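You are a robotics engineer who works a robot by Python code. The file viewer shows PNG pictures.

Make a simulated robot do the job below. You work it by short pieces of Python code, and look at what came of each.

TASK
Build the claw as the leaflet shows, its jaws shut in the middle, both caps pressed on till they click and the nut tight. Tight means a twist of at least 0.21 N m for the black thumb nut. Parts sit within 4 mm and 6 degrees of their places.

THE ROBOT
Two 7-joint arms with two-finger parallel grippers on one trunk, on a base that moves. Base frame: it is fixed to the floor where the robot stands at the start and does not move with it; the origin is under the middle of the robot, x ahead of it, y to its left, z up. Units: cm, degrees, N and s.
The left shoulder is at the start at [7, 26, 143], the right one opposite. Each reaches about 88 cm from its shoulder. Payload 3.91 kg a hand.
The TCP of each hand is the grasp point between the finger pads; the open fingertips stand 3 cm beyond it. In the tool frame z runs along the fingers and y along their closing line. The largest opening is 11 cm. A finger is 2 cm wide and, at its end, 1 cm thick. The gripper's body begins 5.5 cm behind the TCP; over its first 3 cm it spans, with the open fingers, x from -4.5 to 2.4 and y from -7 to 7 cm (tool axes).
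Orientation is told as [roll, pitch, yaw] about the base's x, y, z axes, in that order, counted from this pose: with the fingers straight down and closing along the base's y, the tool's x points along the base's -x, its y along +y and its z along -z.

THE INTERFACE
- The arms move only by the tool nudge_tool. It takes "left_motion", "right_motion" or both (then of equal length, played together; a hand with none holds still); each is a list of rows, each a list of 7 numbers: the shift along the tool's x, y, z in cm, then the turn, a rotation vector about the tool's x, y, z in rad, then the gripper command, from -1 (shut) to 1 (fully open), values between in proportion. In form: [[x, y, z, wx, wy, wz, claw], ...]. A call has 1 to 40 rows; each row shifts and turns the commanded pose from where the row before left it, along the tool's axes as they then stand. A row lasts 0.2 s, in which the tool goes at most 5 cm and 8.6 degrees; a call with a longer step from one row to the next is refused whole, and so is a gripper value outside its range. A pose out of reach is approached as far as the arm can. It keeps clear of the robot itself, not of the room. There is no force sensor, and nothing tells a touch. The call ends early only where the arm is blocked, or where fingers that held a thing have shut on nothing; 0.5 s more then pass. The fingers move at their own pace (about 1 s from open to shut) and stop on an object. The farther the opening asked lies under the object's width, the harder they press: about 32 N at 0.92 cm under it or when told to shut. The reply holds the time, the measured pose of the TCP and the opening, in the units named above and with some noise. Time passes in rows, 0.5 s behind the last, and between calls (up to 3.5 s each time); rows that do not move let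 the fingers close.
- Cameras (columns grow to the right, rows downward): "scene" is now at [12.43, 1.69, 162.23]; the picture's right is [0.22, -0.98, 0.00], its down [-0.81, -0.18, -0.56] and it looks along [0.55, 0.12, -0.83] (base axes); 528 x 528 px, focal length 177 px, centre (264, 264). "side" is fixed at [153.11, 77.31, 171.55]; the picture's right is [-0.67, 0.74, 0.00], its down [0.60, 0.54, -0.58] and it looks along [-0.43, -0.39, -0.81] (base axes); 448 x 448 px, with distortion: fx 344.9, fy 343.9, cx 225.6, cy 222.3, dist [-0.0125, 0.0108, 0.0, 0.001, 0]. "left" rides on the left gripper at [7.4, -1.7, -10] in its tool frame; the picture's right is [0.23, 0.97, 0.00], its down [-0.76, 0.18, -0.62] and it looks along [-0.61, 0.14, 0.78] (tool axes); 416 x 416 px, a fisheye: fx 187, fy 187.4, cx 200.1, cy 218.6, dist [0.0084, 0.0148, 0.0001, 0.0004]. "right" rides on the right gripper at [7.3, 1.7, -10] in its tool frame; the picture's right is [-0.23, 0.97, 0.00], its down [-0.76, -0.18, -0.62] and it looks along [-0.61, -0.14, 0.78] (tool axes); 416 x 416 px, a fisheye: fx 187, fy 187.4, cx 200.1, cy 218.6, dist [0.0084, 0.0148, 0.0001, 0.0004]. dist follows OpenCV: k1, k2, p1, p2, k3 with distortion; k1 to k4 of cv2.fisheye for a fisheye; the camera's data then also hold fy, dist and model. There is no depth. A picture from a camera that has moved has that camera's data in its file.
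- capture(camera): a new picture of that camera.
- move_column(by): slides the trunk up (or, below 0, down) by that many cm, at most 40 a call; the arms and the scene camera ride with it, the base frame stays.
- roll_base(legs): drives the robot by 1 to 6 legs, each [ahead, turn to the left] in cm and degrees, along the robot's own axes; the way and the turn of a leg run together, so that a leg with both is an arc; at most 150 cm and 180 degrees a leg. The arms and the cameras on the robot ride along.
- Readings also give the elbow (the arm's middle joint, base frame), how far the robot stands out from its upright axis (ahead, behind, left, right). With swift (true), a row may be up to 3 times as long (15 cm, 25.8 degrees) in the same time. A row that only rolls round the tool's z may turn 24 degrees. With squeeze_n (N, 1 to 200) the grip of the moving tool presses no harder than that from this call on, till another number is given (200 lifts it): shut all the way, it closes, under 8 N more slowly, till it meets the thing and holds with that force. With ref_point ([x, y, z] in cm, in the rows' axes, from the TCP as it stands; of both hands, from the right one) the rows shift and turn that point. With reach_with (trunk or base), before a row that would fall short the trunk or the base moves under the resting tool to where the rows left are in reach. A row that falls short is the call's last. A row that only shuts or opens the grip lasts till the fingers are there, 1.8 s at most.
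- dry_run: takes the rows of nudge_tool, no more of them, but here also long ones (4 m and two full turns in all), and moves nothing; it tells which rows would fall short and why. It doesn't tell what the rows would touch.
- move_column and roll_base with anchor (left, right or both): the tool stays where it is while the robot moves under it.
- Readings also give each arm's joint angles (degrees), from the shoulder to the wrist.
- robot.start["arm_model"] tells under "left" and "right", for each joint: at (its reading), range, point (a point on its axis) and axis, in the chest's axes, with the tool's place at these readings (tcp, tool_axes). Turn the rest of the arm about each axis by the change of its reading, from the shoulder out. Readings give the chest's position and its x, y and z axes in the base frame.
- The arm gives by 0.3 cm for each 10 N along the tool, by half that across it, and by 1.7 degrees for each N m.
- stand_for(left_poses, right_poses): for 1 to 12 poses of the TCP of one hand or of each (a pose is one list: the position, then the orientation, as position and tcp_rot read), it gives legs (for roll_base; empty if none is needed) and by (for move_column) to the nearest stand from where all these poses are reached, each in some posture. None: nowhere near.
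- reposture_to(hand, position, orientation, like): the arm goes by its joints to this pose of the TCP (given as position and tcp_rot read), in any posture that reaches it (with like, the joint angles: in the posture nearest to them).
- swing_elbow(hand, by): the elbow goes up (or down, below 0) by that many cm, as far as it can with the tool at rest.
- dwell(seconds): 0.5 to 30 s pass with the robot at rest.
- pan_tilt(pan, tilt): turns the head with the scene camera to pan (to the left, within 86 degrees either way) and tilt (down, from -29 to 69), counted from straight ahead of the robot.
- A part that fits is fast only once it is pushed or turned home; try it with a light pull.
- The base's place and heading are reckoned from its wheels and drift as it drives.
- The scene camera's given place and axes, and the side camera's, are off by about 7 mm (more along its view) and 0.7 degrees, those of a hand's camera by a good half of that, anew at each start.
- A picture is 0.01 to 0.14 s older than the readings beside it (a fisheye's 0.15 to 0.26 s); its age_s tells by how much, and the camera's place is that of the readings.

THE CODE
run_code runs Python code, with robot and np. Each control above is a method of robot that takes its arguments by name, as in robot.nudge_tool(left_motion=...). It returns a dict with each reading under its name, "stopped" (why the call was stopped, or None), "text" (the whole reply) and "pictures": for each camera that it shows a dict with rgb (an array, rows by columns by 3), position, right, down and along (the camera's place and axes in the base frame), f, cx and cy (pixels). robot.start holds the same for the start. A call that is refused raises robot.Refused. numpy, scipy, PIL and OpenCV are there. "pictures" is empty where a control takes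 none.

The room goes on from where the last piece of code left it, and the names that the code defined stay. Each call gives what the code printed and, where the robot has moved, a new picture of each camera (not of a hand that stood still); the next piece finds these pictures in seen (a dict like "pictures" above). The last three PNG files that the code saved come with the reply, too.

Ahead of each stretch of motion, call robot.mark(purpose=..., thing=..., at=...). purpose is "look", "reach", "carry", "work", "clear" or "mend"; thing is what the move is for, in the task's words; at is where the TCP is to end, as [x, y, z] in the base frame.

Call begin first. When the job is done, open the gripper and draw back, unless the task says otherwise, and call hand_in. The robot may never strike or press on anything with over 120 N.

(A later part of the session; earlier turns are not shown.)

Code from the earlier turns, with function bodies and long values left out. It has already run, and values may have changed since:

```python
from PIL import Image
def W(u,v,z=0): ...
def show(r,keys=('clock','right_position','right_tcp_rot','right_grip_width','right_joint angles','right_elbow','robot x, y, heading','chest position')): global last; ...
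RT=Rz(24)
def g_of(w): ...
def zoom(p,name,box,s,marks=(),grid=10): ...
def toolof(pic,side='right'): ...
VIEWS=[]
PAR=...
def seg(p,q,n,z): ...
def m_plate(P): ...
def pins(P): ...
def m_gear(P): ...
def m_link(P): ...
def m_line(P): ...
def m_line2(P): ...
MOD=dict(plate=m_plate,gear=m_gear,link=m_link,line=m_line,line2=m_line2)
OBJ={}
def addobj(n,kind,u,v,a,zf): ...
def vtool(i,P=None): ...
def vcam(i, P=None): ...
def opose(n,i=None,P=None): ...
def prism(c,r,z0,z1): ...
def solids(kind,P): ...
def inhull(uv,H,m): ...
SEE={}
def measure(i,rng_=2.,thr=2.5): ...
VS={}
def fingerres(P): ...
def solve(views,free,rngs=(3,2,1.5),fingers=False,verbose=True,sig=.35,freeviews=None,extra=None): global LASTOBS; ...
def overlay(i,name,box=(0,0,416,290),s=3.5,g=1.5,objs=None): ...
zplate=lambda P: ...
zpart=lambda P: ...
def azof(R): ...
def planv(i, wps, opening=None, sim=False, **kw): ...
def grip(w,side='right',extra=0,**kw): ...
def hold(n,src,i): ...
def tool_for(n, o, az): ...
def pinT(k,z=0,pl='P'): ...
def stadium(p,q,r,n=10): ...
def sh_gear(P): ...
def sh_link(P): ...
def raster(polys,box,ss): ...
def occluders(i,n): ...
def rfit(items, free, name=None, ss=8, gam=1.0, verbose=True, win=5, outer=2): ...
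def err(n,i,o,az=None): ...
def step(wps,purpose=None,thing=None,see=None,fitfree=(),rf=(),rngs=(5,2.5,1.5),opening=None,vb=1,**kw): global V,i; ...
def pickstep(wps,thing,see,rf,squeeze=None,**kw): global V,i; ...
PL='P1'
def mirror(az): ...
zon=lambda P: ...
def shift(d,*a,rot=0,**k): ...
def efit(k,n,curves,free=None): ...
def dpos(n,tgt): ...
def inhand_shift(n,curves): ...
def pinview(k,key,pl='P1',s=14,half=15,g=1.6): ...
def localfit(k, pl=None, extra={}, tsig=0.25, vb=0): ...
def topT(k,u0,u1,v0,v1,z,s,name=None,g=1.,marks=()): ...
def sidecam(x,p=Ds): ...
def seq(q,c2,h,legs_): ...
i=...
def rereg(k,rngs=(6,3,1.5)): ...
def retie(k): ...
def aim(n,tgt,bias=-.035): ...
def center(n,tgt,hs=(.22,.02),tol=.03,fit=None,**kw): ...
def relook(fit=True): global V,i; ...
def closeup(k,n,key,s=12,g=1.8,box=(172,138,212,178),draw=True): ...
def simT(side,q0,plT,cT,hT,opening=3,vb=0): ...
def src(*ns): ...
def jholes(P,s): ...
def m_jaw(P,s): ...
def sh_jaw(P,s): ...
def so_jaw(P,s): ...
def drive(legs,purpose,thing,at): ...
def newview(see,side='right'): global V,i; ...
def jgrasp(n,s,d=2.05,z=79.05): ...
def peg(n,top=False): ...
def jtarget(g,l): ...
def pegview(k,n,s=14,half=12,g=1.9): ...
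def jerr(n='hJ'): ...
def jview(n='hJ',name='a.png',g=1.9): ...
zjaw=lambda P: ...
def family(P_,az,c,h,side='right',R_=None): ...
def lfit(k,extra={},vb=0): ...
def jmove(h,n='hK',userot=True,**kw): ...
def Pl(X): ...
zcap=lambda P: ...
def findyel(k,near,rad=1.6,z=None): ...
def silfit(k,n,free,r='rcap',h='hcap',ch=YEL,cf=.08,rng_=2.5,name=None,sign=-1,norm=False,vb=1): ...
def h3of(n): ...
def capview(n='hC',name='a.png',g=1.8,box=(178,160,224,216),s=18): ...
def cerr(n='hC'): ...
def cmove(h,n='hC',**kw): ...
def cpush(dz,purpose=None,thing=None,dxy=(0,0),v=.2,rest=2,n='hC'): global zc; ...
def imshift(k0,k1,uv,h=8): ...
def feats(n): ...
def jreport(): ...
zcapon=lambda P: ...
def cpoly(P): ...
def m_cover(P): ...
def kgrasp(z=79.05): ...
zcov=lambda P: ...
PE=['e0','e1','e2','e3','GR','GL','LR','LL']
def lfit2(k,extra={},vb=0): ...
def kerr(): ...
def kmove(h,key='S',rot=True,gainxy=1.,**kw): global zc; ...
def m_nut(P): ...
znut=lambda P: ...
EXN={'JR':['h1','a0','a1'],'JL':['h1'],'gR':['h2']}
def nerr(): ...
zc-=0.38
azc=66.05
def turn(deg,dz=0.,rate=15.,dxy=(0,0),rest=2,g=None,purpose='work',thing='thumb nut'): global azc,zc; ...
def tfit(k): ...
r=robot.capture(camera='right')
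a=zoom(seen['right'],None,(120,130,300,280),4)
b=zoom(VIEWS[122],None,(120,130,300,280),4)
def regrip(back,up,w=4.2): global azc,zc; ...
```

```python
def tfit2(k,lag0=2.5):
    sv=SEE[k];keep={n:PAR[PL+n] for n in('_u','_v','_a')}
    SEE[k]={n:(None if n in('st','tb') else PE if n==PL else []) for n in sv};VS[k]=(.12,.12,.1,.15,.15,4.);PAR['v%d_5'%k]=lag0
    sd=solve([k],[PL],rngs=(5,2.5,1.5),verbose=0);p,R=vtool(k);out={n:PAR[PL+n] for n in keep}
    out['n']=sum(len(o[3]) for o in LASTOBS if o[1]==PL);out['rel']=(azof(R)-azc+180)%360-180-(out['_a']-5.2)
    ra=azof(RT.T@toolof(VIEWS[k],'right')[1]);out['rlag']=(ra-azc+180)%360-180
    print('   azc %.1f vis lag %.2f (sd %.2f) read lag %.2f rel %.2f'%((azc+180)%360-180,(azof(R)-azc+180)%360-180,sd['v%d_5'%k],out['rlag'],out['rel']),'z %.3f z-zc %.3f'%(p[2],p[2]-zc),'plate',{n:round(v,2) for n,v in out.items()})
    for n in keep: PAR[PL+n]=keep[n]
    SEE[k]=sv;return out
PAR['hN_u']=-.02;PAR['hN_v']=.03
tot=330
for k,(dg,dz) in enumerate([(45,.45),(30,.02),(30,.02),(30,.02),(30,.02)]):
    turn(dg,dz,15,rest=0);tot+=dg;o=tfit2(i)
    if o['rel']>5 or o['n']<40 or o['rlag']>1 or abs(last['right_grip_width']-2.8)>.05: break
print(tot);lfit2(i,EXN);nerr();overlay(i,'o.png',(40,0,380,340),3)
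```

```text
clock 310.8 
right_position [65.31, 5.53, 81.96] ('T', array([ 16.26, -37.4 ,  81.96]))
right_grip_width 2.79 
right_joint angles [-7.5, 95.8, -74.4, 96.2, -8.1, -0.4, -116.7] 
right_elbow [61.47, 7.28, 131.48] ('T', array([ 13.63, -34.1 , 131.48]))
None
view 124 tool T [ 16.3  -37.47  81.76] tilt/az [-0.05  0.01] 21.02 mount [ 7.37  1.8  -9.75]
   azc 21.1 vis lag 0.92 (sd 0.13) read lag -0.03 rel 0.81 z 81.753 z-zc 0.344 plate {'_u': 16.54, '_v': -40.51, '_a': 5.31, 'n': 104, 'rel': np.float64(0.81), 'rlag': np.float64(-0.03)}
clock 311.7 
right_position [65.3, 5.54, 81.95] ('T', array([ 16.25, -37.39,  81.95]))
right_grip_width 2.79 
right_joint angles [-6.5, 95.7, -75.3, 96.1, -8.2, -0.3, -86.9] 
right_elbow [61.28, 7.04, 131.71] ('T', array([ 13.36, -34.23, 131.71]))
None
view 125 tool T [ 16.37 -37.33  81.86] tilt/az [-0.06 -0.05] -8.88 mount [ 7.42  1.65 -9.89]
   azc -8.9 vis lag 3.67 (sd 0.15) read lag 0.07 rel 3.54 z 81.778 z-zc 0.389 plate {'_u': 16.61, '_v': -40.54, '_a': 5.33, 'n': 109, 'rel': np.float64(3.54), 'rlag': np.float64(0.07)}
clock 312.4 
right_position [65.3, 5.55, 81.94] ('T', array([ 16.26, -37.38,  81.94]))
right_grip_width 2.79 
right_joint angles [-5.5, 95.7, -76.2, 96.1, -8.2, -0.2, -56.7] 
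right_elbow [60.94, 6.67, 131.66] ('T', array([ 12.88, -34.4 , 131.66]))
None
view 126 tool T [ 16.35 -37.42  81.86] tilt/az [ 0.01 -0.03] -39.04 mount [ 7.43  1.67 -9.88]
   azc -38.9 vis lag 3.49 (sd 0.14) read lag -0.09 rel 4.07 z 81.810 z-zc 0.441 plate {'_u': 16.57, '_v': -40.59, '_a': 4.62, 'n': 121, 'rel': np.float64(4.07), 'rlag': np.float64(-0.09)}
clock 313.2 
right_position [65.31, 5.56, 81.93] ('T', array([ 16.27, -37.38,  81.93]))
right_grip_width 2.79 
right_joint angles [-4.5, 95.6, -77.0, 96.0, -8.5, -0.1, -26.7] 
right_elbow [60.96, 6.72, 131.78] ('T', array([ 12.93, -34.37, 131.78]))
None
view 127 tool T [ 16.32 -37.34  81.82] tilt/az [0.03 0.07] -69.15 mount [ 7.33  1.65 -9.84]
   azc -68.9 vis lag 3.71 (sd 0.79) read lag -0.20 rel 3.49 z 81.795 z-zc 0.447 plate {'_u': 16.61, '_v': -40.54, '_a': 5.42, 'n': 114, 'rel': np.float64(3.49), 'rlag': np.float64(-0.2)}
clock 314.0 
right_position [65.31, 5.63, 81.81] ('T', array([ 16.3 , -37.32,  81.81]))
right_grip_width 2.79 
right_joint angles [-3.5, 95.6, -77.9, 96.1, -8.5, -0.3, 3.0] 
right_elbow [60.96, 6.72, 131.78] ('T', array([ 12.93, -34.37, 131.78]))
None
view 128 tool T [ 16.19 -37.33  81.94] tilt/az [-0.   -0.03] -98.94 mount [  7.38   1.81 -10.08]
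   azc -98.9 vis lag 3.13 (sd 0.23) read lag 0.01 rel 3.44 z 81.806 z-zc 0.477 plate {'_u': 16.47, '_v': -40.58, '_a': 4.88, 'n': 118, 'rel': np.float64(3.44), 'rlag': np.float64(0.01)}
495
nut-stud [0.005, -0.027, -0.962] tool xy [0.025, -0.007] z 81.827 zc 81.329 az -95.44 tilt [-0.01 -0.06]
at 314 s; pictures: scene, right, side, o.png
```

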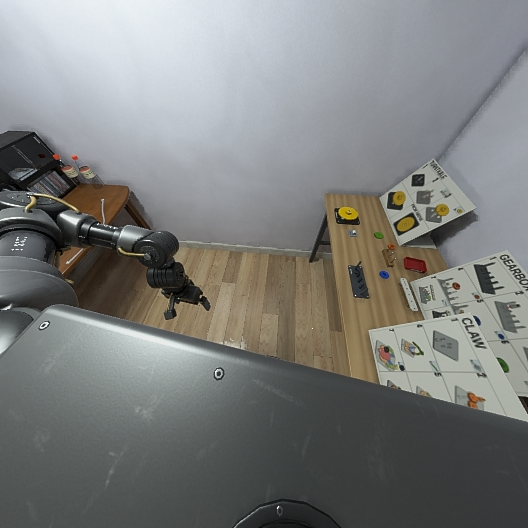

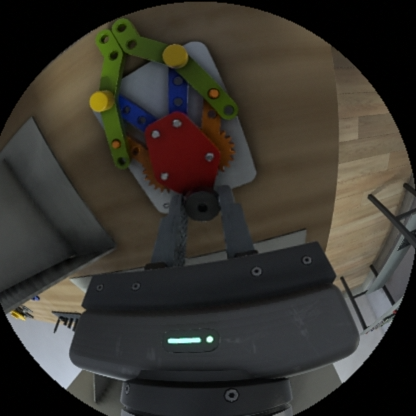

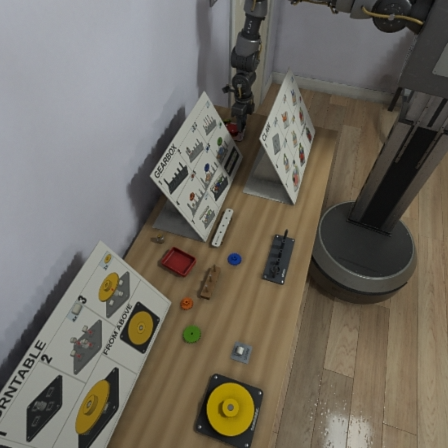

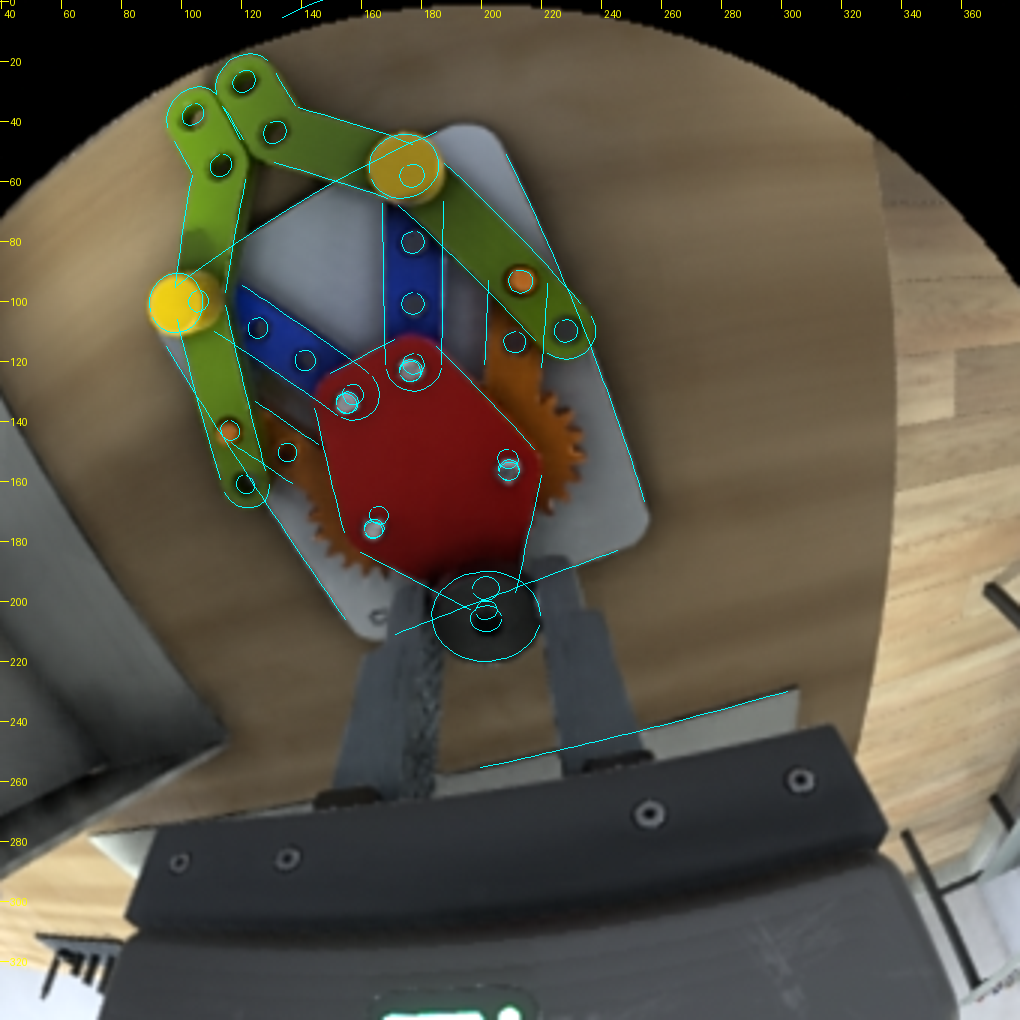

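```python
for k,(dg,dz) in enumerate([(27.5,.02)]*6):
    turn(dg,dz,15,rest=0);tot+=dg;o=tfit2(i)
    if o['rel']>4.8 or o['n']<30 or o['rlag']>.8 or abs(o['_a']-5.2)>1.2 or abs(last['right_grip_width']-2.8)>.05: break
print(tot);lfit2(i,EXN);nerr();overlay(i,'o.png',(40,0,380,340),3)
```

```text
clock 314.8 
right_position [65.31, 5.62, 81.8] ('T', array([ 16.3 , -37.32,  81.8 ]))
right_grip_width 2.79 
right_joint angles [-2.7, 95.6, -78.7, 96.1, -8.4, -0.4, 30.6] 
right_elbow [60.99, 6.9, 131.53] ('T', array([ 13.03, -34.22, 131.53]))
None
view 129 tool T [ 16.38 -37.3   81.84] tilt/az [ 0.11 -0.04] -126.64 mount [ 7.29  1.66 -9.98]
   azc -126.4 vis lag 2.77 (sd 0.24) read lag -0.19 rel 3.00 z 81.770 z-zc 0.461 plate {'_u': 16.65, '_v': -40.6, '_a': 4.96, 'n': 117, 'rel': np.float64(3.0), 'rlag': np.float64(-0.19)}
clock 315.7 
right_position [65.32, 5.62, 81.79] ('T', array([ 16.31, -37.33,  81.79]))
right_grip_width 2.79 
right_joint angles [-1.7, 95.6, -79.4, 96.1, -8.6, -0.5, 57.7] 
right_elbow [60.99, 6.9, 131.53] ('T', array([ 13.03, -34.22, 131.53]))
None
view 130 tool T [ 16.42 -37.48  81.8 ] tilt/az [ 0.16 -0.09] -153.91 mount [ 7.32  1.55 -9.96]
   azc -153.9 vis lag 0.68 (sd 0.13) read lag 0.04 rel 0.47 z 81.766 z-zc 0.477 plate {'_u': 16.73, '_v': -40.6, '_a': 5.42, 'n': 100, 'rel': np.float64(0.47), 'rlag': np.float64(0.04)}
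clock 316.6 
right_position [65.33, 5.62, 81.78] ('T', array([ 16.32, -37.33,  81.78]))
right_grip_width 2.79 
right_joint angles [-0.8, 95.6, -80.1, 96.2, -8.9, -0.7, 85.3] 
right_elbow [60.86, 6.96, 131.59] ('T', array([ 12.95, -34.11, 131.59]))
None
view 131 tool T [ 16.43 -37.41  81.76] tilt/az [ 0.09 -0.23] 178.51 mount [ 7.22  1.68 -9.94]
   azc 178.6 vis lag 3.89 (sd 0.09) read lag -0.04 rel 3.90 z 81.754 z-zc 0.485 plate {'_u': 16.74, '_v': -40.59, '_a': 5.19, 'n': 105, 'rel': np.float64(3.9), 'rlag': np.float64(-0.04)}
clock 317.4 
right_position [65.34, 5.61, 81.77] ('T', array([ 16.32, -37.35,  81.77]))
right_grip_width 2.79 
right_joint angles [0.1, 95.6, -80.8, 96.2, -9.2, -0.8, 112.8] 
right_elbow [60.86, 6.96, 131.59] ('T', array([ 12.95, -34.11, 131.59]))
None
view 132 tool T [ 16.42 -37.34  81.79] tilt/az [ 0.04 -0.21] 150.88 mount [ 7.26  1.75 -9.98]
   azc 151.1 vis lag 0.42 (sd 0.08) read lag -0.17 rel 0.69 z 81.723 z-zc 0.474 plate {'_u': 16.68, '_v': -40.55, '_a': 4.93, 'n': 96, 'rel': np.float64(0.69), 'rlag': np.float64(-0.17)}
clock 318.2 
right_position [65.39, 5.58, 81.83] ('T', array([ 16.35, -37.4 ,  81.83]))
right_grip_width 2.79 
right_joint angles [0.9, 95.5, -81.6, 96.1, -9.3, -0.8, 140.2] 
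right_elbow [60.77, 6.63, 131.58] ('T', array([ 12.71, -34.36, 131.58]))
None
view 133 tool T [ 16.4  -37.47  81.74] tilt/az [ 0.04 -0.42] 123.48 mount [ 7.27  1.72 -9.86]
   azc 123.6 vis lag 2.18 (sd 0.08) read lag -0.07 rel 2.41 z 81.703 z-zc 0.474 plate {'_u': 16.67, '_v': -40.5, '_a': 4.97, 'n': 79, 'rel': np.float64(2.41), 'rlag': np.float64(-0.07)}
clock 319.0 
right_position [65.38, 5.57, 81.82] ('T', array([ 16.34, -37.4 ,  81.82]))
right_grip_width 2.79 
right_joint angles [1.7, 95.5, -82.4, 96.3, -9.3, -1.1, 167.8] 
right_elbow [61.11, 6.68, 131.47] ('T', array([ 13.04, -34.47, 131.47]))
None
view 134 tool T [ 16.32 -37.42  81.67] tilt/az [-0.06 -0.52] 95.85 mount [ 7.35  1.69 -9.79]
   azc 96.1 vis lag 2.29 (sd 0.08) read lag -0.20 rel 2.67 z 81.672 z-zc 0.463 plate {'_u': 16.59, '_v': -40.5, '_a': 4.82, 'n': 83, 'rel': np.float64(2.67), 'rlag': np.float64(-0.2)}
660.0
nut-stud [-0.015, -0.02, -1.179] tool xy [-0.007, -0.016] z 81.609 zc 81.209 az 98.73 tilt [-0.03 -0.5 ]
at 319 s; pictures: scene, right, side, o.png
```

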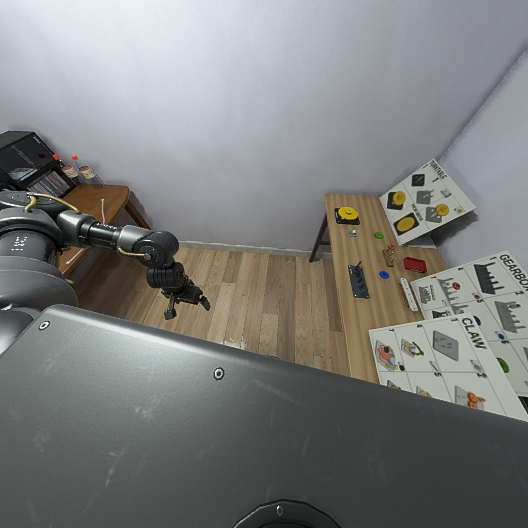

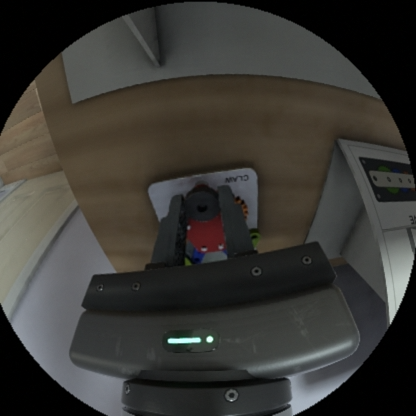

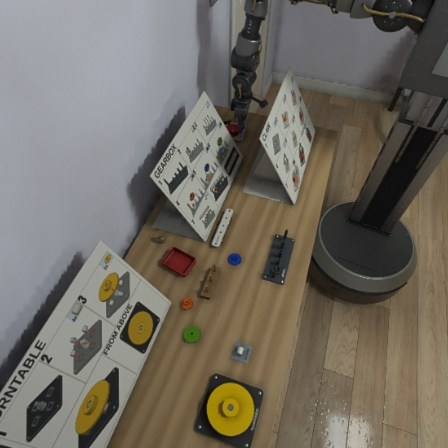

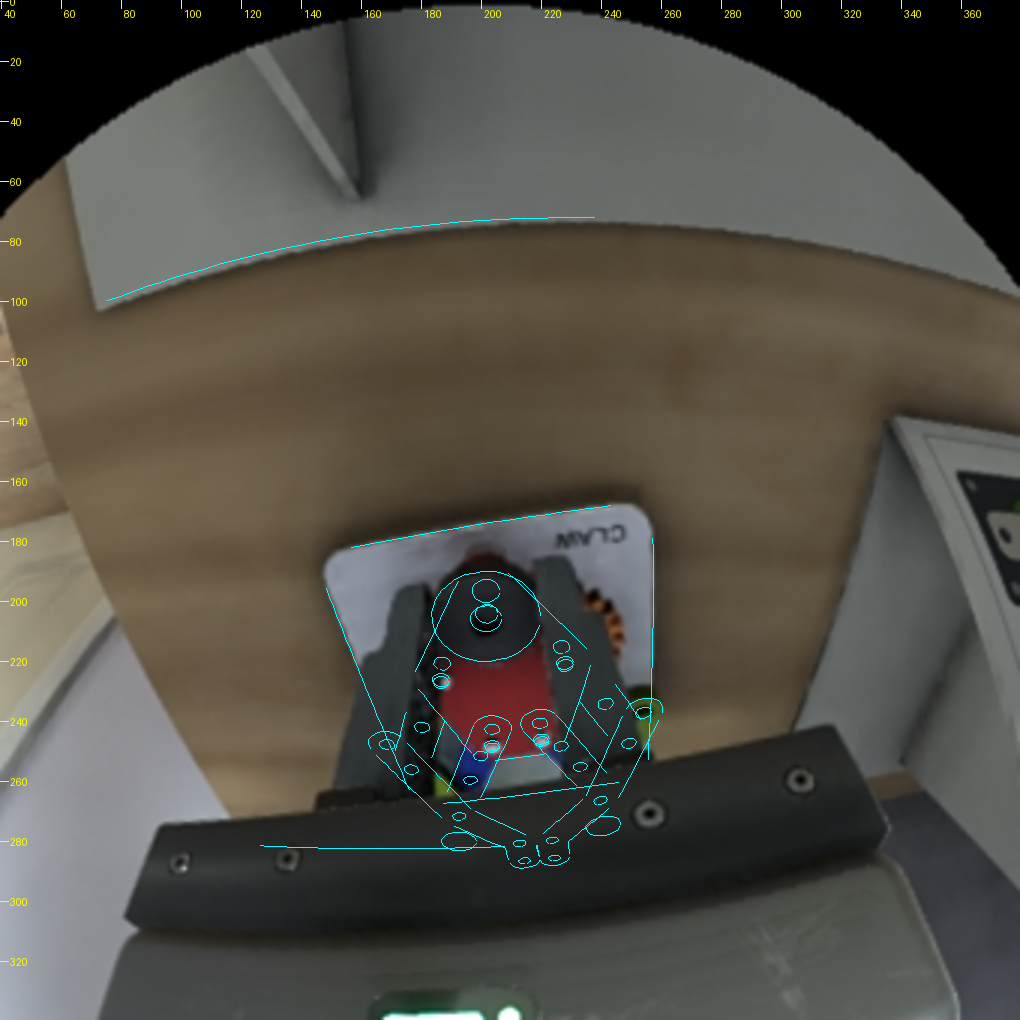

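```python
regrip(330,.45);o=tfit(i);lfit2(i,EXN);nerr();iref=i
overlay(i,'o.png',(110,110,330,330),4)
```

```text
clock 324.0 
right_position [65.35, 5.43, 81.74] ('T', array([ 16.25, -37.51,  81.74]))
right_grip_width 2.79 
right_joint angles [-10.0, 95.8, -72.4, 96.2, -7.5, -0.5, -161.4] 
right_elbow [61.44, 7.07, 131.57] ('T', array([ 13.51, -34.27, 131.57]))
None
view 135 tool T [ 16.31 -37.5   81.62] tilt/az [ 0.11 -0.12] 65.94 mount [ 7.39  1.76 -9.84]
tool [16.316, -37.371, 81.566] az 66.02 azc 66.05 lag -0.03 (sd 0.09) z-zc -0.093 plate {'_u': 16.547, '_v': -40.464, '_a': 5.012}
nut-stud [0.003, 0.027, -1.195] tool xy [0.027, -0.011] z 81.593 zc 81.659 az 66.37 tilt [ 0.1  -0.13]
at 324 s; pictures: scene, right, side, o.png
```

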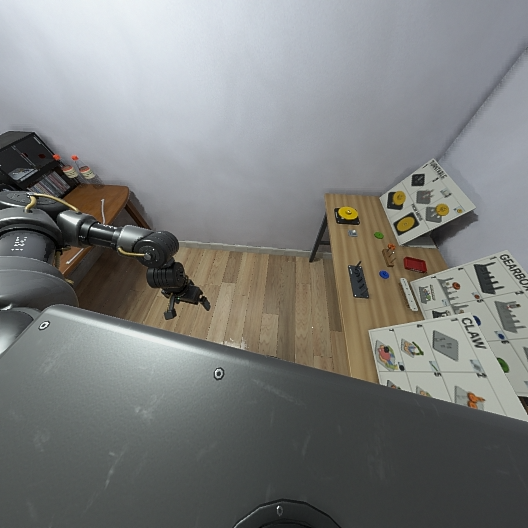

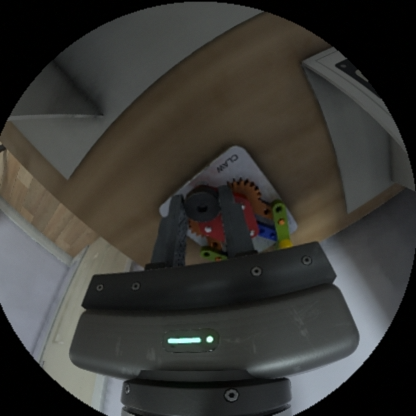

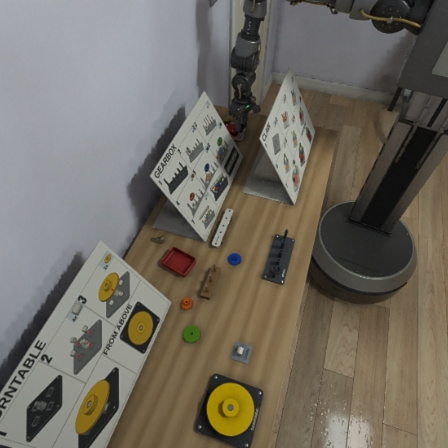

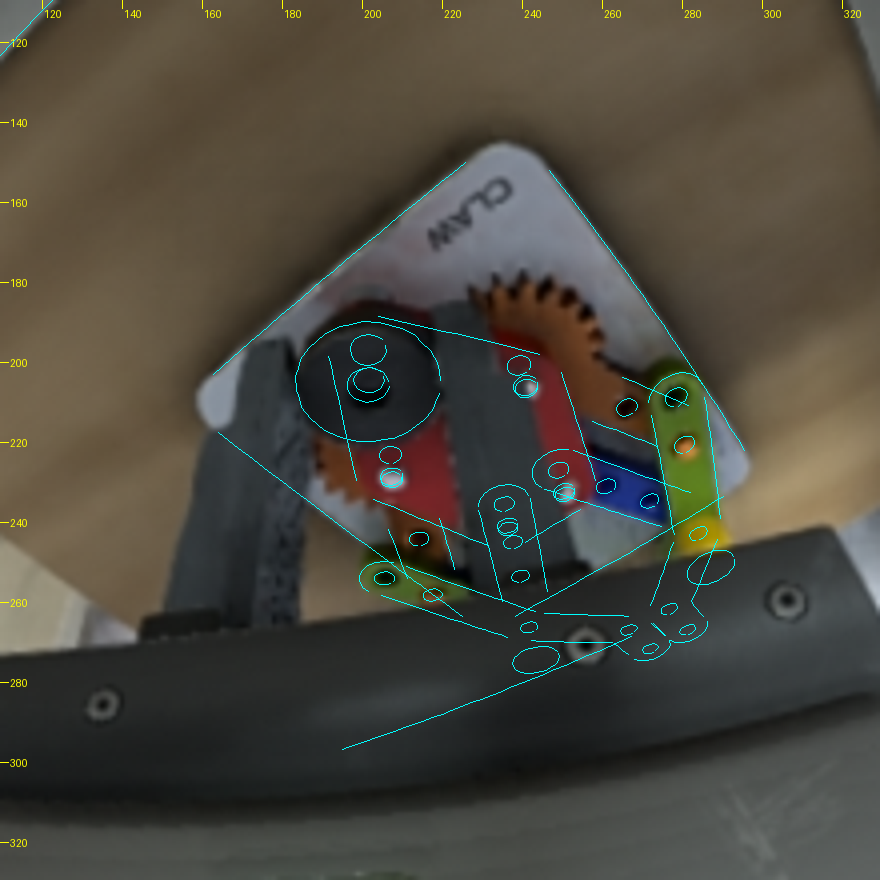

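```python
for k,(dg,dz) in enumerate([(30,.55)]+[(24,.015)]*7):
    turn(dg,dz,15 if k==0 else 12,rest=0);tot+=dg;o=tfit2(i)
    if o['rel']>4.8 or o['n']<30 or o['rlag']>.7 or abs(o['_a']-5.0)>1.2 or abs(last['right_grip_width']-2.8)>.05: break
print(tot);lfit2(i,EXN);nerr();overlay(i,'o.png',(40,0,380,340),3)
```

```text
Traceback (most recent call last):
  File "code197", line 2, in <module>
    turn(dg,dz,15 if k==0 else 12,rest=0);tot+=dg;o=tfit2(i)
    ~~~~^^^^^^^^^^^^^^^^^^^^^^^^^^^^^^^^^
  File "code188", line 12, in turn
    r=robot.nudge_tool(right_motion=rows,ref_point=ref.round(3).tolist());azc-=deg;zc-=dz
Refused: row 1 steps farther than a row can; nothing moved
at 324 s; pictures: scene, side
```

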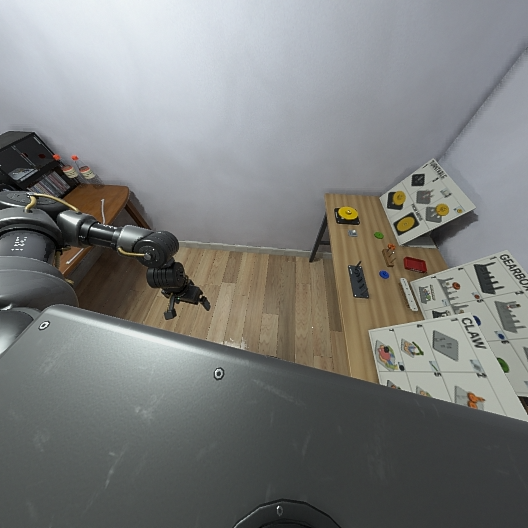

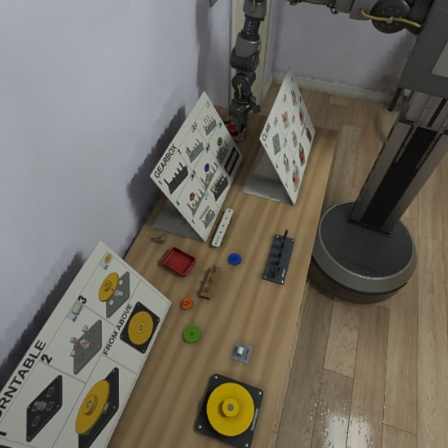

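```python
for k,(dg,dz) in enumerate([(32,.55)]+[(24,.015)]*7):
    turn(dg,dz,8.1 if k==0 else 12,rest=0);tot+=dg;o=tfit2(i)
    if o['rel']>4.8 or o['n']<30 or o['rlag']>.7 or abs(o['_a']-5.0)>1.2 or abs(last['right_grip_width']-2.8)>.05: break
print(tot);lfit2(i,EXN);nerr();overlay(i,'o.png',(40,0,380,340),3)
```

```text
clock 325.3 
right_position [65.33, 5.44, 81.72] ('T', array([ 16.23, -37.49,  81.72]))
right_grip_width 2.79 
right_joint angles [-8.8, 95.5, -73.2, 95.7, -7.9, -0.3, -129.5] 
right_elbow [61.28, 6.96, 131.29] ('T', array([ 13.32, -34.3 , 131.29]))
None
view 136 tool T [ 16.34 -37.44  81.6 ] tilt/az [ 0.02 -0.21] 33.96 mount [ 7.45  1.74 -9.84]
   azc 34.1 vis lag 0.72 (sd 0.12) read lag -0.09 rel 0.81 z 81.546 z-zc 0.437 plate {'_u': 16.56, '_v': -40.49, '_a': 5.11, 'n': 108, 'rel': np.float64(0.81), 'rlag': np.float64(-0.09)}
clock 326.1 
right_position [65.33, 5.44, 81.71] ('T', array([ 16.23, -37.49,  81.71]))
right_grip_width 2.79 
right_joint angles [-8.1, 95.5, -73.9, 95.7, -8.0, -0.3, -105.7] 
right_elbow [61.28, 6.96, 131.29] ('T', array([ 13.32, -34.3 , 131.29]))
None
view 137 tool T [ 16.38 -37.39  81.62] tilt/az [ 0.   -0.15] 10.0 mount [ 7.5   1.65 -9.87]
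   azc 10.1 vis lag 0.84 (sd 0.13) read lag -0.05 rel 0.93 z 81.597 z-zc 0.503 plate {'_u': 16.6, '_v': -40.58, '_a': 5.11, 'n': 104, 'rel': np.float64(0.93), 'rlag': np.float64(-0.05)}
clock 326.9 
right_position [65.32, 5.45, 81.7] ('T', array([ 16.23, -37.48,  81.7 ]))
right_grip_width 2.79 
right_joint angles [-7.4, 95.4, -74.6, 95.8, -7.9, -0.3, -81.8] 
right_elbow [61.28, 6.96, 131.29] ('T', array([ 13.32, -34.3 , 131.29]))
None
view 138 tool T [ 16.35 -37.4   81.62] tilt/az [ 0.12 -0.16] -14.01 mount [ 7.43  1.62 -9.88]
   azc -13.9 vis lag 3.61 (sd 0.17) read lag -0.06 rel 3.32 z 81.588 z-zc 0.510 plate {'_u': 16.6, '_v': -40.59, '_a': 5.49, 'n': 113, 'rel': np.float64(3.32), 'rlag': np.float64(-0.06)}
clock 327.7 
right_position [65.31, 5.46, 81.7] ('T', array([ 16.23, -37.47,  81.7 ]))
right_grip_width 2.79 
right_joint angles [-6.7, 95.4, -75.4, 95.9, -7.6, -0.5, -57.8] 
right_elbow [61.16, 7.25, 131.34] ('T', array([ 13.34, -33.99, 131.34]))
None
view 139 tool T [ 16.37 -37.42  81.55] tilt/az [ 0.26 -0.23] -38.01 mount [ 7.43  1.57 -9.81]
   azc -37.9 vis lag 2.61 (sd 0.14) read lag -0.06 rel 2.98 z 81.601 z-zc 0.537 plate {'_u': 16.59, '_v': -40.6, '_a': 4.83, 'n': 121, 'rel': np.float64(2.98), 'rlag': np.float64(-0.06)}
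clock 328.5 
right_position [65.28, 5.47, 81.68] ('T', array([ 16.2 , -37.44,  81.68]))
right_grip_width 2.79 
right_joint angles [-5.9, 95.4, -75.9, 95.9, -7.9, -0.6, -33.8] 
right_elbow [61.16, 7.25, 131.34] ('T', array([ 13.34, -33.99, 131.34]))
None
view 140 tool T [ 16.3  -37.36  81.66] tilt/az [ 0.14 -0.32] -62.03 mount [ 7.3   1.59 -9.94]
   azc -61.9 vis lag 2.33 (sd 0.54) read lag -0.08 rel 2.84 z 81.591 z-zc 0.542 plate {'_u': 16.55, '_v': -40.6, '_a': 4.69, 'n': 114, 'rel': np.float64(2.84), 'rlag': np.float64(-0.08)}
clock 329.3 
right_position [65.29, 5.47, 81.67] ('T', array([ 16.21, -37.45,  81.67]))
right_grip_width 2.79 
right_joint angles [-5.2, 95.3, -76.5, 95.7, -8.1, -0.4, -10.0] 
right_elbow [61.24, 7.21, 131.27] ('T', array([ 13.4 , -34.06, 131.27]))
None
view 141 tool T [ 16.37 -37.37  81.64] tilt/az [-0.   -0.07] -85.95 mount [ 7.28  1.55 -9.93]
   azc -85.9 vis lag 2.56 (sd 0.26) read lag 0.00 rel 2.75 z 81.581 z-zc 0.547 plate {'_u': 16.61, '_v': -40.61, '_a': 5.01, 'n': 111, 'rel': np.float64(2.75), 'rlag': np.float64(0.0)}
clock 330.2 
right_position [65.3, 5.48, 81.67] ('T', array([ 16.23, -37.44,  81.67]))
right_grip_width 2.79 
right_joint angles [-4.4, 95.3, -77.0, 95.8, -8.5, -0.6, 14.0] 
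right_elbow [61.24, 7.21, 131.27] ('T', array([ 13.4 , -34.06, 131.27]))
None
view 142 tool T [ 16.34 -37.45  81.68] tilt/az [-0.13 -0.29] -109.98 mount [ 7.28  1.63 -9.98]
   azc -109.9 vis lag 0.73 (sd 0.26) read lag -0.03 rel 0.73 z 81.550 z-zc 0.531 plate {'_u': 16.61, '_v': -40.55, '_a': 5.2, 'n': 117, 'rel': np.float64(0.73), 'rlag': np.float64(-0.03)}
clock 331.0 
right_position [65.31, 5.47, 81.66] ('T', array([ 16.23, -37.46,  81.66]))
right_grip_width 2.79 
right_joint angles [-3.7, 95.3, -77.7, 95.8, -8.5, -0.5, 38.0] 
right_elbow [61.16, 6.61, 131.13] ('T', array([ 13.05, -34.56, 131.13]))
None
view 143 tool T [ 16.34 -37.4   81.68] tilt/az [ 0.08 -0.16] -133.95 mount [ 7.21  1.68 -9.99]
   azc -133.9 vis lag 2.65 (sd 0.21) read lag -0.00 rel 2.59 z 81.553 z-zc 0.549 plate {'_u': 16.62, '_v': -40.6, '_a': 5.26, 'n': 113, 'rel': np.float64(2.59), 'rlag': np.float64(-0.0)}
860.0
nut-stud [0.007, -0.027, -1.229] tool xy [0.014, -0.019] z 81.560 zc 81.004 az -131.21 tilt [ 0.08 -0.18]
at 331 s; pictures: scene, right, side, o.png
```

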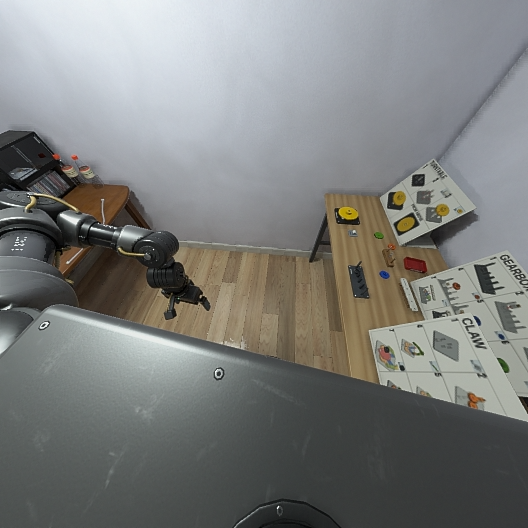

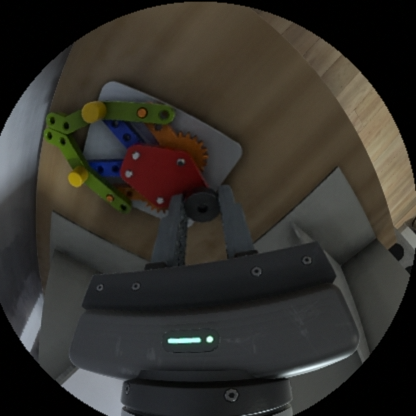

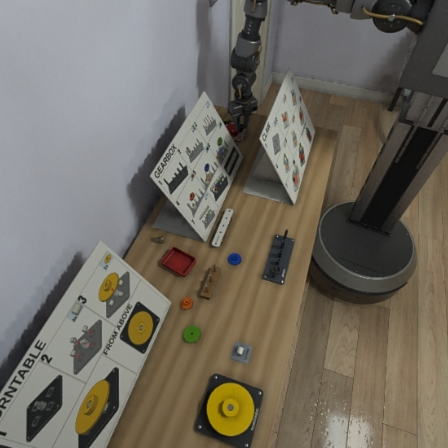

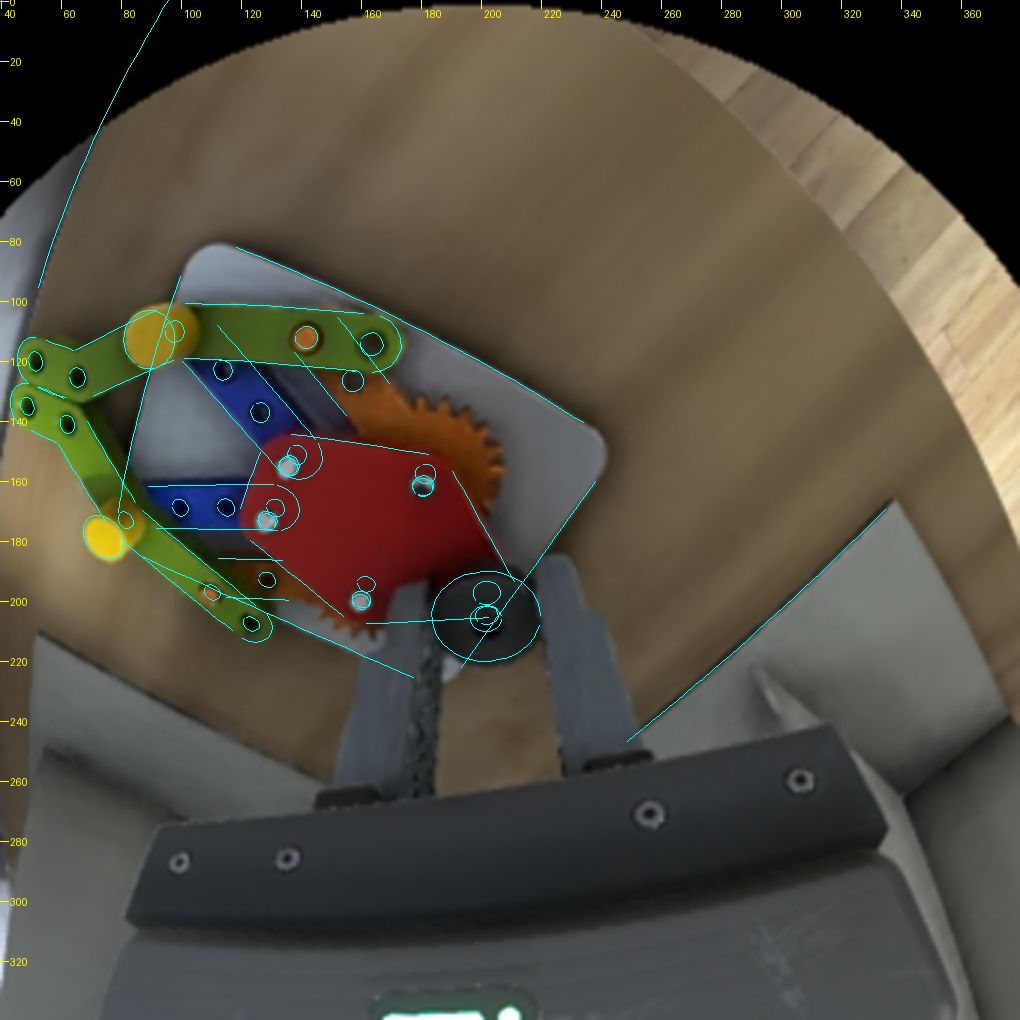

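```python
M=MOD[OBJ['hN'][0]](PAR);print(list(M.keys()),OBJ['hN'])
keep={k:v for k,v in PAR.items() if k.startswith('hN')}
for k,t in [(117,0),(118,120),(119,240),(121,330),(123,330),(125,405),(128,495),(131,577),(134,660),(135,660),(138,740),(141,812),(143,860)]:
    lfit2(k,EXN);p,Rt=vtool(k);st=pinT('S',PAR['hs'],PL)
    sv=SEE[k];SEE[k]={'hN':None}
    def ex(P):
        o,R=opose('hN',k,P);return (o-st)[:2]/.002
    solve([k],['hN_u','hN_v','hN_z'],rngs=(2.5,1.5),freeviews=[],verbose=0,extra=ex);SEE[k]=sv
    o,R=opose('hN',k);print(k,t,'az %.0f tcp %.3f hN_z %.3f top %.3f'%(azof(Rt),p[2],PAR['hN_z'],o[2]),[(q[2],len(q[3])) for q in LASTOBS])
    PAR.update(keep)
ims=[zoom({'rgb':255*(VIEWS[k]['rgb']/110)**.7},None,(170,175,235,230),7) for k in (117,123,135,143)]
Image.fromarray(np.vstack([np.hstack(ims[:2]),np.hstack(ims[2:])])).save('o.png')
```

```text
['h', 'o'] ('nut', 'tool')
117 0 az 66 tcp 82.046 hN_z -1.921 top 80.125 [('h', 20), ('o', 14)]
118 120 az -53 tcp 82.084 hN_z -1.940 top 80.144 [('h', 20), ('o', 16)]
119 240 az -173 tcp 81.925 hN_z -1.920 top 80.005 [('h', 20), ('o', 5)]
121 330 az 99 tcp 81.875 hN_z -1.916 top 79.959 [('h', 20), ('o', 12)]
123 330 az 66 tcp 81.832 hN_z -1.843 top 79.989 [('h', 20), ('o', 13)]
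125 405 az -6 tcp 81.843 hN_z -1.812 top 80.032 [('h', 16), ('o', 10)]
128 495 az -95 tcp 81.827 hN_z -1.857 top 79.970 [('h', 20), ('o', 19)]
131 577 az -177 tcp 81.731 hN_z -1.839 top 79.893 [('h', 20), ('o', 6)]
134 660 az 99 tcp 81.613 hN_z -1.800 top 79.813 [('h', 17), ('o', 11)]
135 660 az 66 tcp 81.590 hN_z -1.757 top 79.833 [('h', 15), ('o', 15)]
138 740 az -11 tcp 81.649 hN_z -1.768 top 79.881 [('h', 19), ('o', 11)]
141 812 az -83 tcp 81.632 hN_z -1.757 top 79.875 [('h', 15), ('o', 18)]
143 860 az -131 tcp 81.560 hN_z -1.718 top 79.841 [('h', 19), ('o', 16)]
at 331 s; pictures: o.png
```

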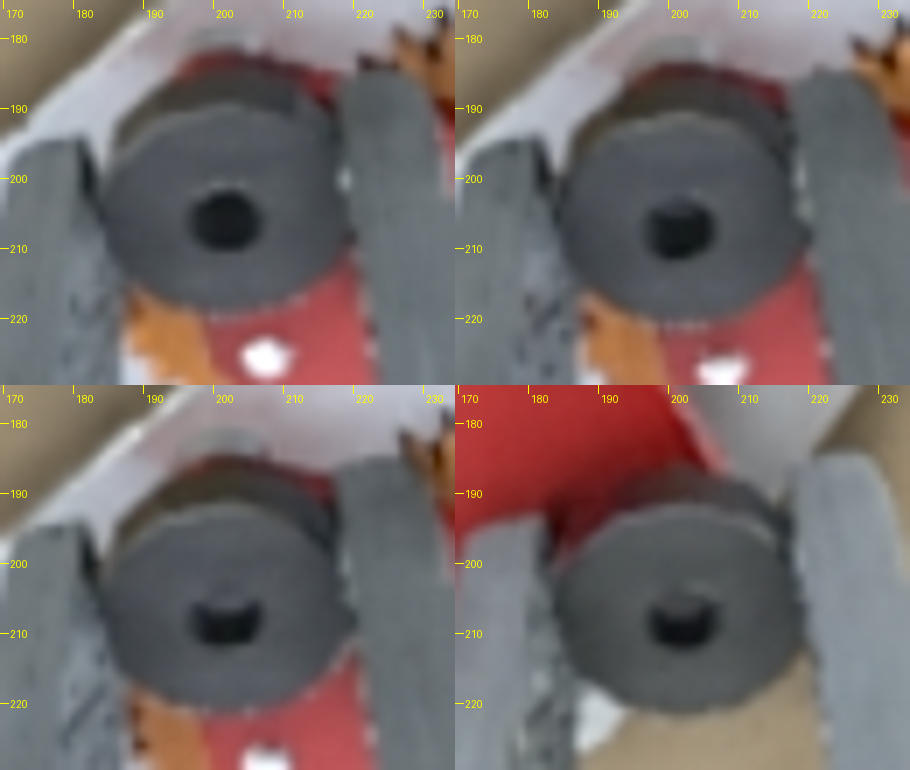

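```python
PAR['hN_z']=-1.83
for k,(dg,dz) in enumerate([(40,.012),(30,.01),(30,.01),(30,.01)]):
    turn(dg,dz,15,rest=0);tot+=dg;o=tfit2(i)
    if o['rel']>5 or o['n']<30 or o['rlag']>.6 or abs(o['_a']-5.0)>1.2 or abs(last['right_grip_width']-2.8)>.05: break
print(tot);lfit2(i,EXN);nerr();overlay(i,'o.png',(40,0,380,340),3)
```

```text
clock 332.1 
right_position [65.31, 5.47, 81.64] ('T', array([ 16.23, -37.46,  81.64]))
right_grip_width 2.79 
right_joint angles [-2.5, 95.3, -78.6, 95.9, -8.9, -0.8, 77.8] 
right_elbow [60.93, 6.68, 131.23] ('T', array([ 12.88, -34.39, 131.23]))
None
view 144 tool T [ 16.38 -37.41  81.56] tilt/az [-0.06 -0.27] -173.9 mount [ 7.21  1.74 -9.86]
   azc -173.9 vis lag 0.76 (sd 0.10) read lag 0.05 rel 0.66 z 81.505 z-zc 0.513 plate {'_u': 16.68, '_v': -40.57, '_a': 5.3, 'n': 105, 'rel': np.float64(0.66), 'rlag': np.float64(0.05)}
clock 332.9 
right_position [65.32, 5.61, 81.54] ('T', array([ 16.3 , -37.34,  81.54]))
right_grip_width 2.79 
right_joint angles [-1.8, 95.3, -79.6, 96.0, -8.2, -1.0, 107.7] 
right_elbow [60.94, 6.64, 130.96] ('T', array([ 12.87, -34.43, 130.96]))
None
view 145 tool T [ 16.35 -37.46  81.45] tilt/az [ 0.24 -0.5 ] 156.11 mount [ 7.22  1.62 -9.89]
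   azc 156.1 vis lag 2.96 (sd 0.08) read lag 0.06 rel 2.86 z 81.489 z-zc 0.508 plate {'_u': 16.64, '_v': -40.53, '_a': 5.31, 'n': 103, 'rel': np.float64(2.86), 'rlag': np.float64(0.06)}
clock 333.8 
right_position [65.32, 5.6, 81.53] ('T', array([ 16.3 , -37.35,  81.53]))
right_grip_width 2.79 
right_joint angles [-0.8, 95.2, -80.2, 95.9, -8.9, -1.0, 137.6] 
right_elbow [60.83, 6.9, 131.24] ('T', array([ 12.89, -34.15, 131.24]))
None
view 146 tool T [ 16.44 -37.47  81.52] tilt/az [ 0.18 -0.58] 126.18 mount [ 7.17  1.73 -9.94]
   azc 126.1 vis lag 0.30 (sd 0.08) read lag 0.13 rel 0.66 z 81.512 z-zc 0.541 plate {'_u': 16.74, '_v': -40.52, '_a': 4.84, 'n': 77, 'rel': np.float64(0.66), 'rlag': np.float64(0.13)}
clock 334.7 
right_position [65.33, 5.6, 81.52] ('T', array([ 16.31, -37.35,  81.52]))
right_grip_width 2.79 
right_joint angles [0.2, 95.2, -80.8, 95.9, -9.4, -1.1, 167.6] 
right_elbow [60.83, 6.9, 131.24] ('T', array([ 12.89, -34.15, 131.24]))
None
view 147 tool T [ 16.41 -37.47  81.54] tilt/az [-0.02 -0.4 ] 96.06 mount [ 7.21  1.8  -9.98]
   azc 96.1 vis lag 1.42 (sd 0.08) read lag 0.01 rel 1.89 z 81.492 z-zc 0.530 plate {'_u': 16.66, '_v': -40.53, '_a': 4.74, 'n': 84, 'rel': np.float64(1.89), 'rlag': np.float64(0.01)}
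990.0
nut-stud [-0.015, 0.018, -1.174] tool xy [0.028, -0.011] z 81.445 zc 80.962 az 98.01 tilt [-0.01 -0.39]
at 335 s; pictures: scene, right, side, o.png
```

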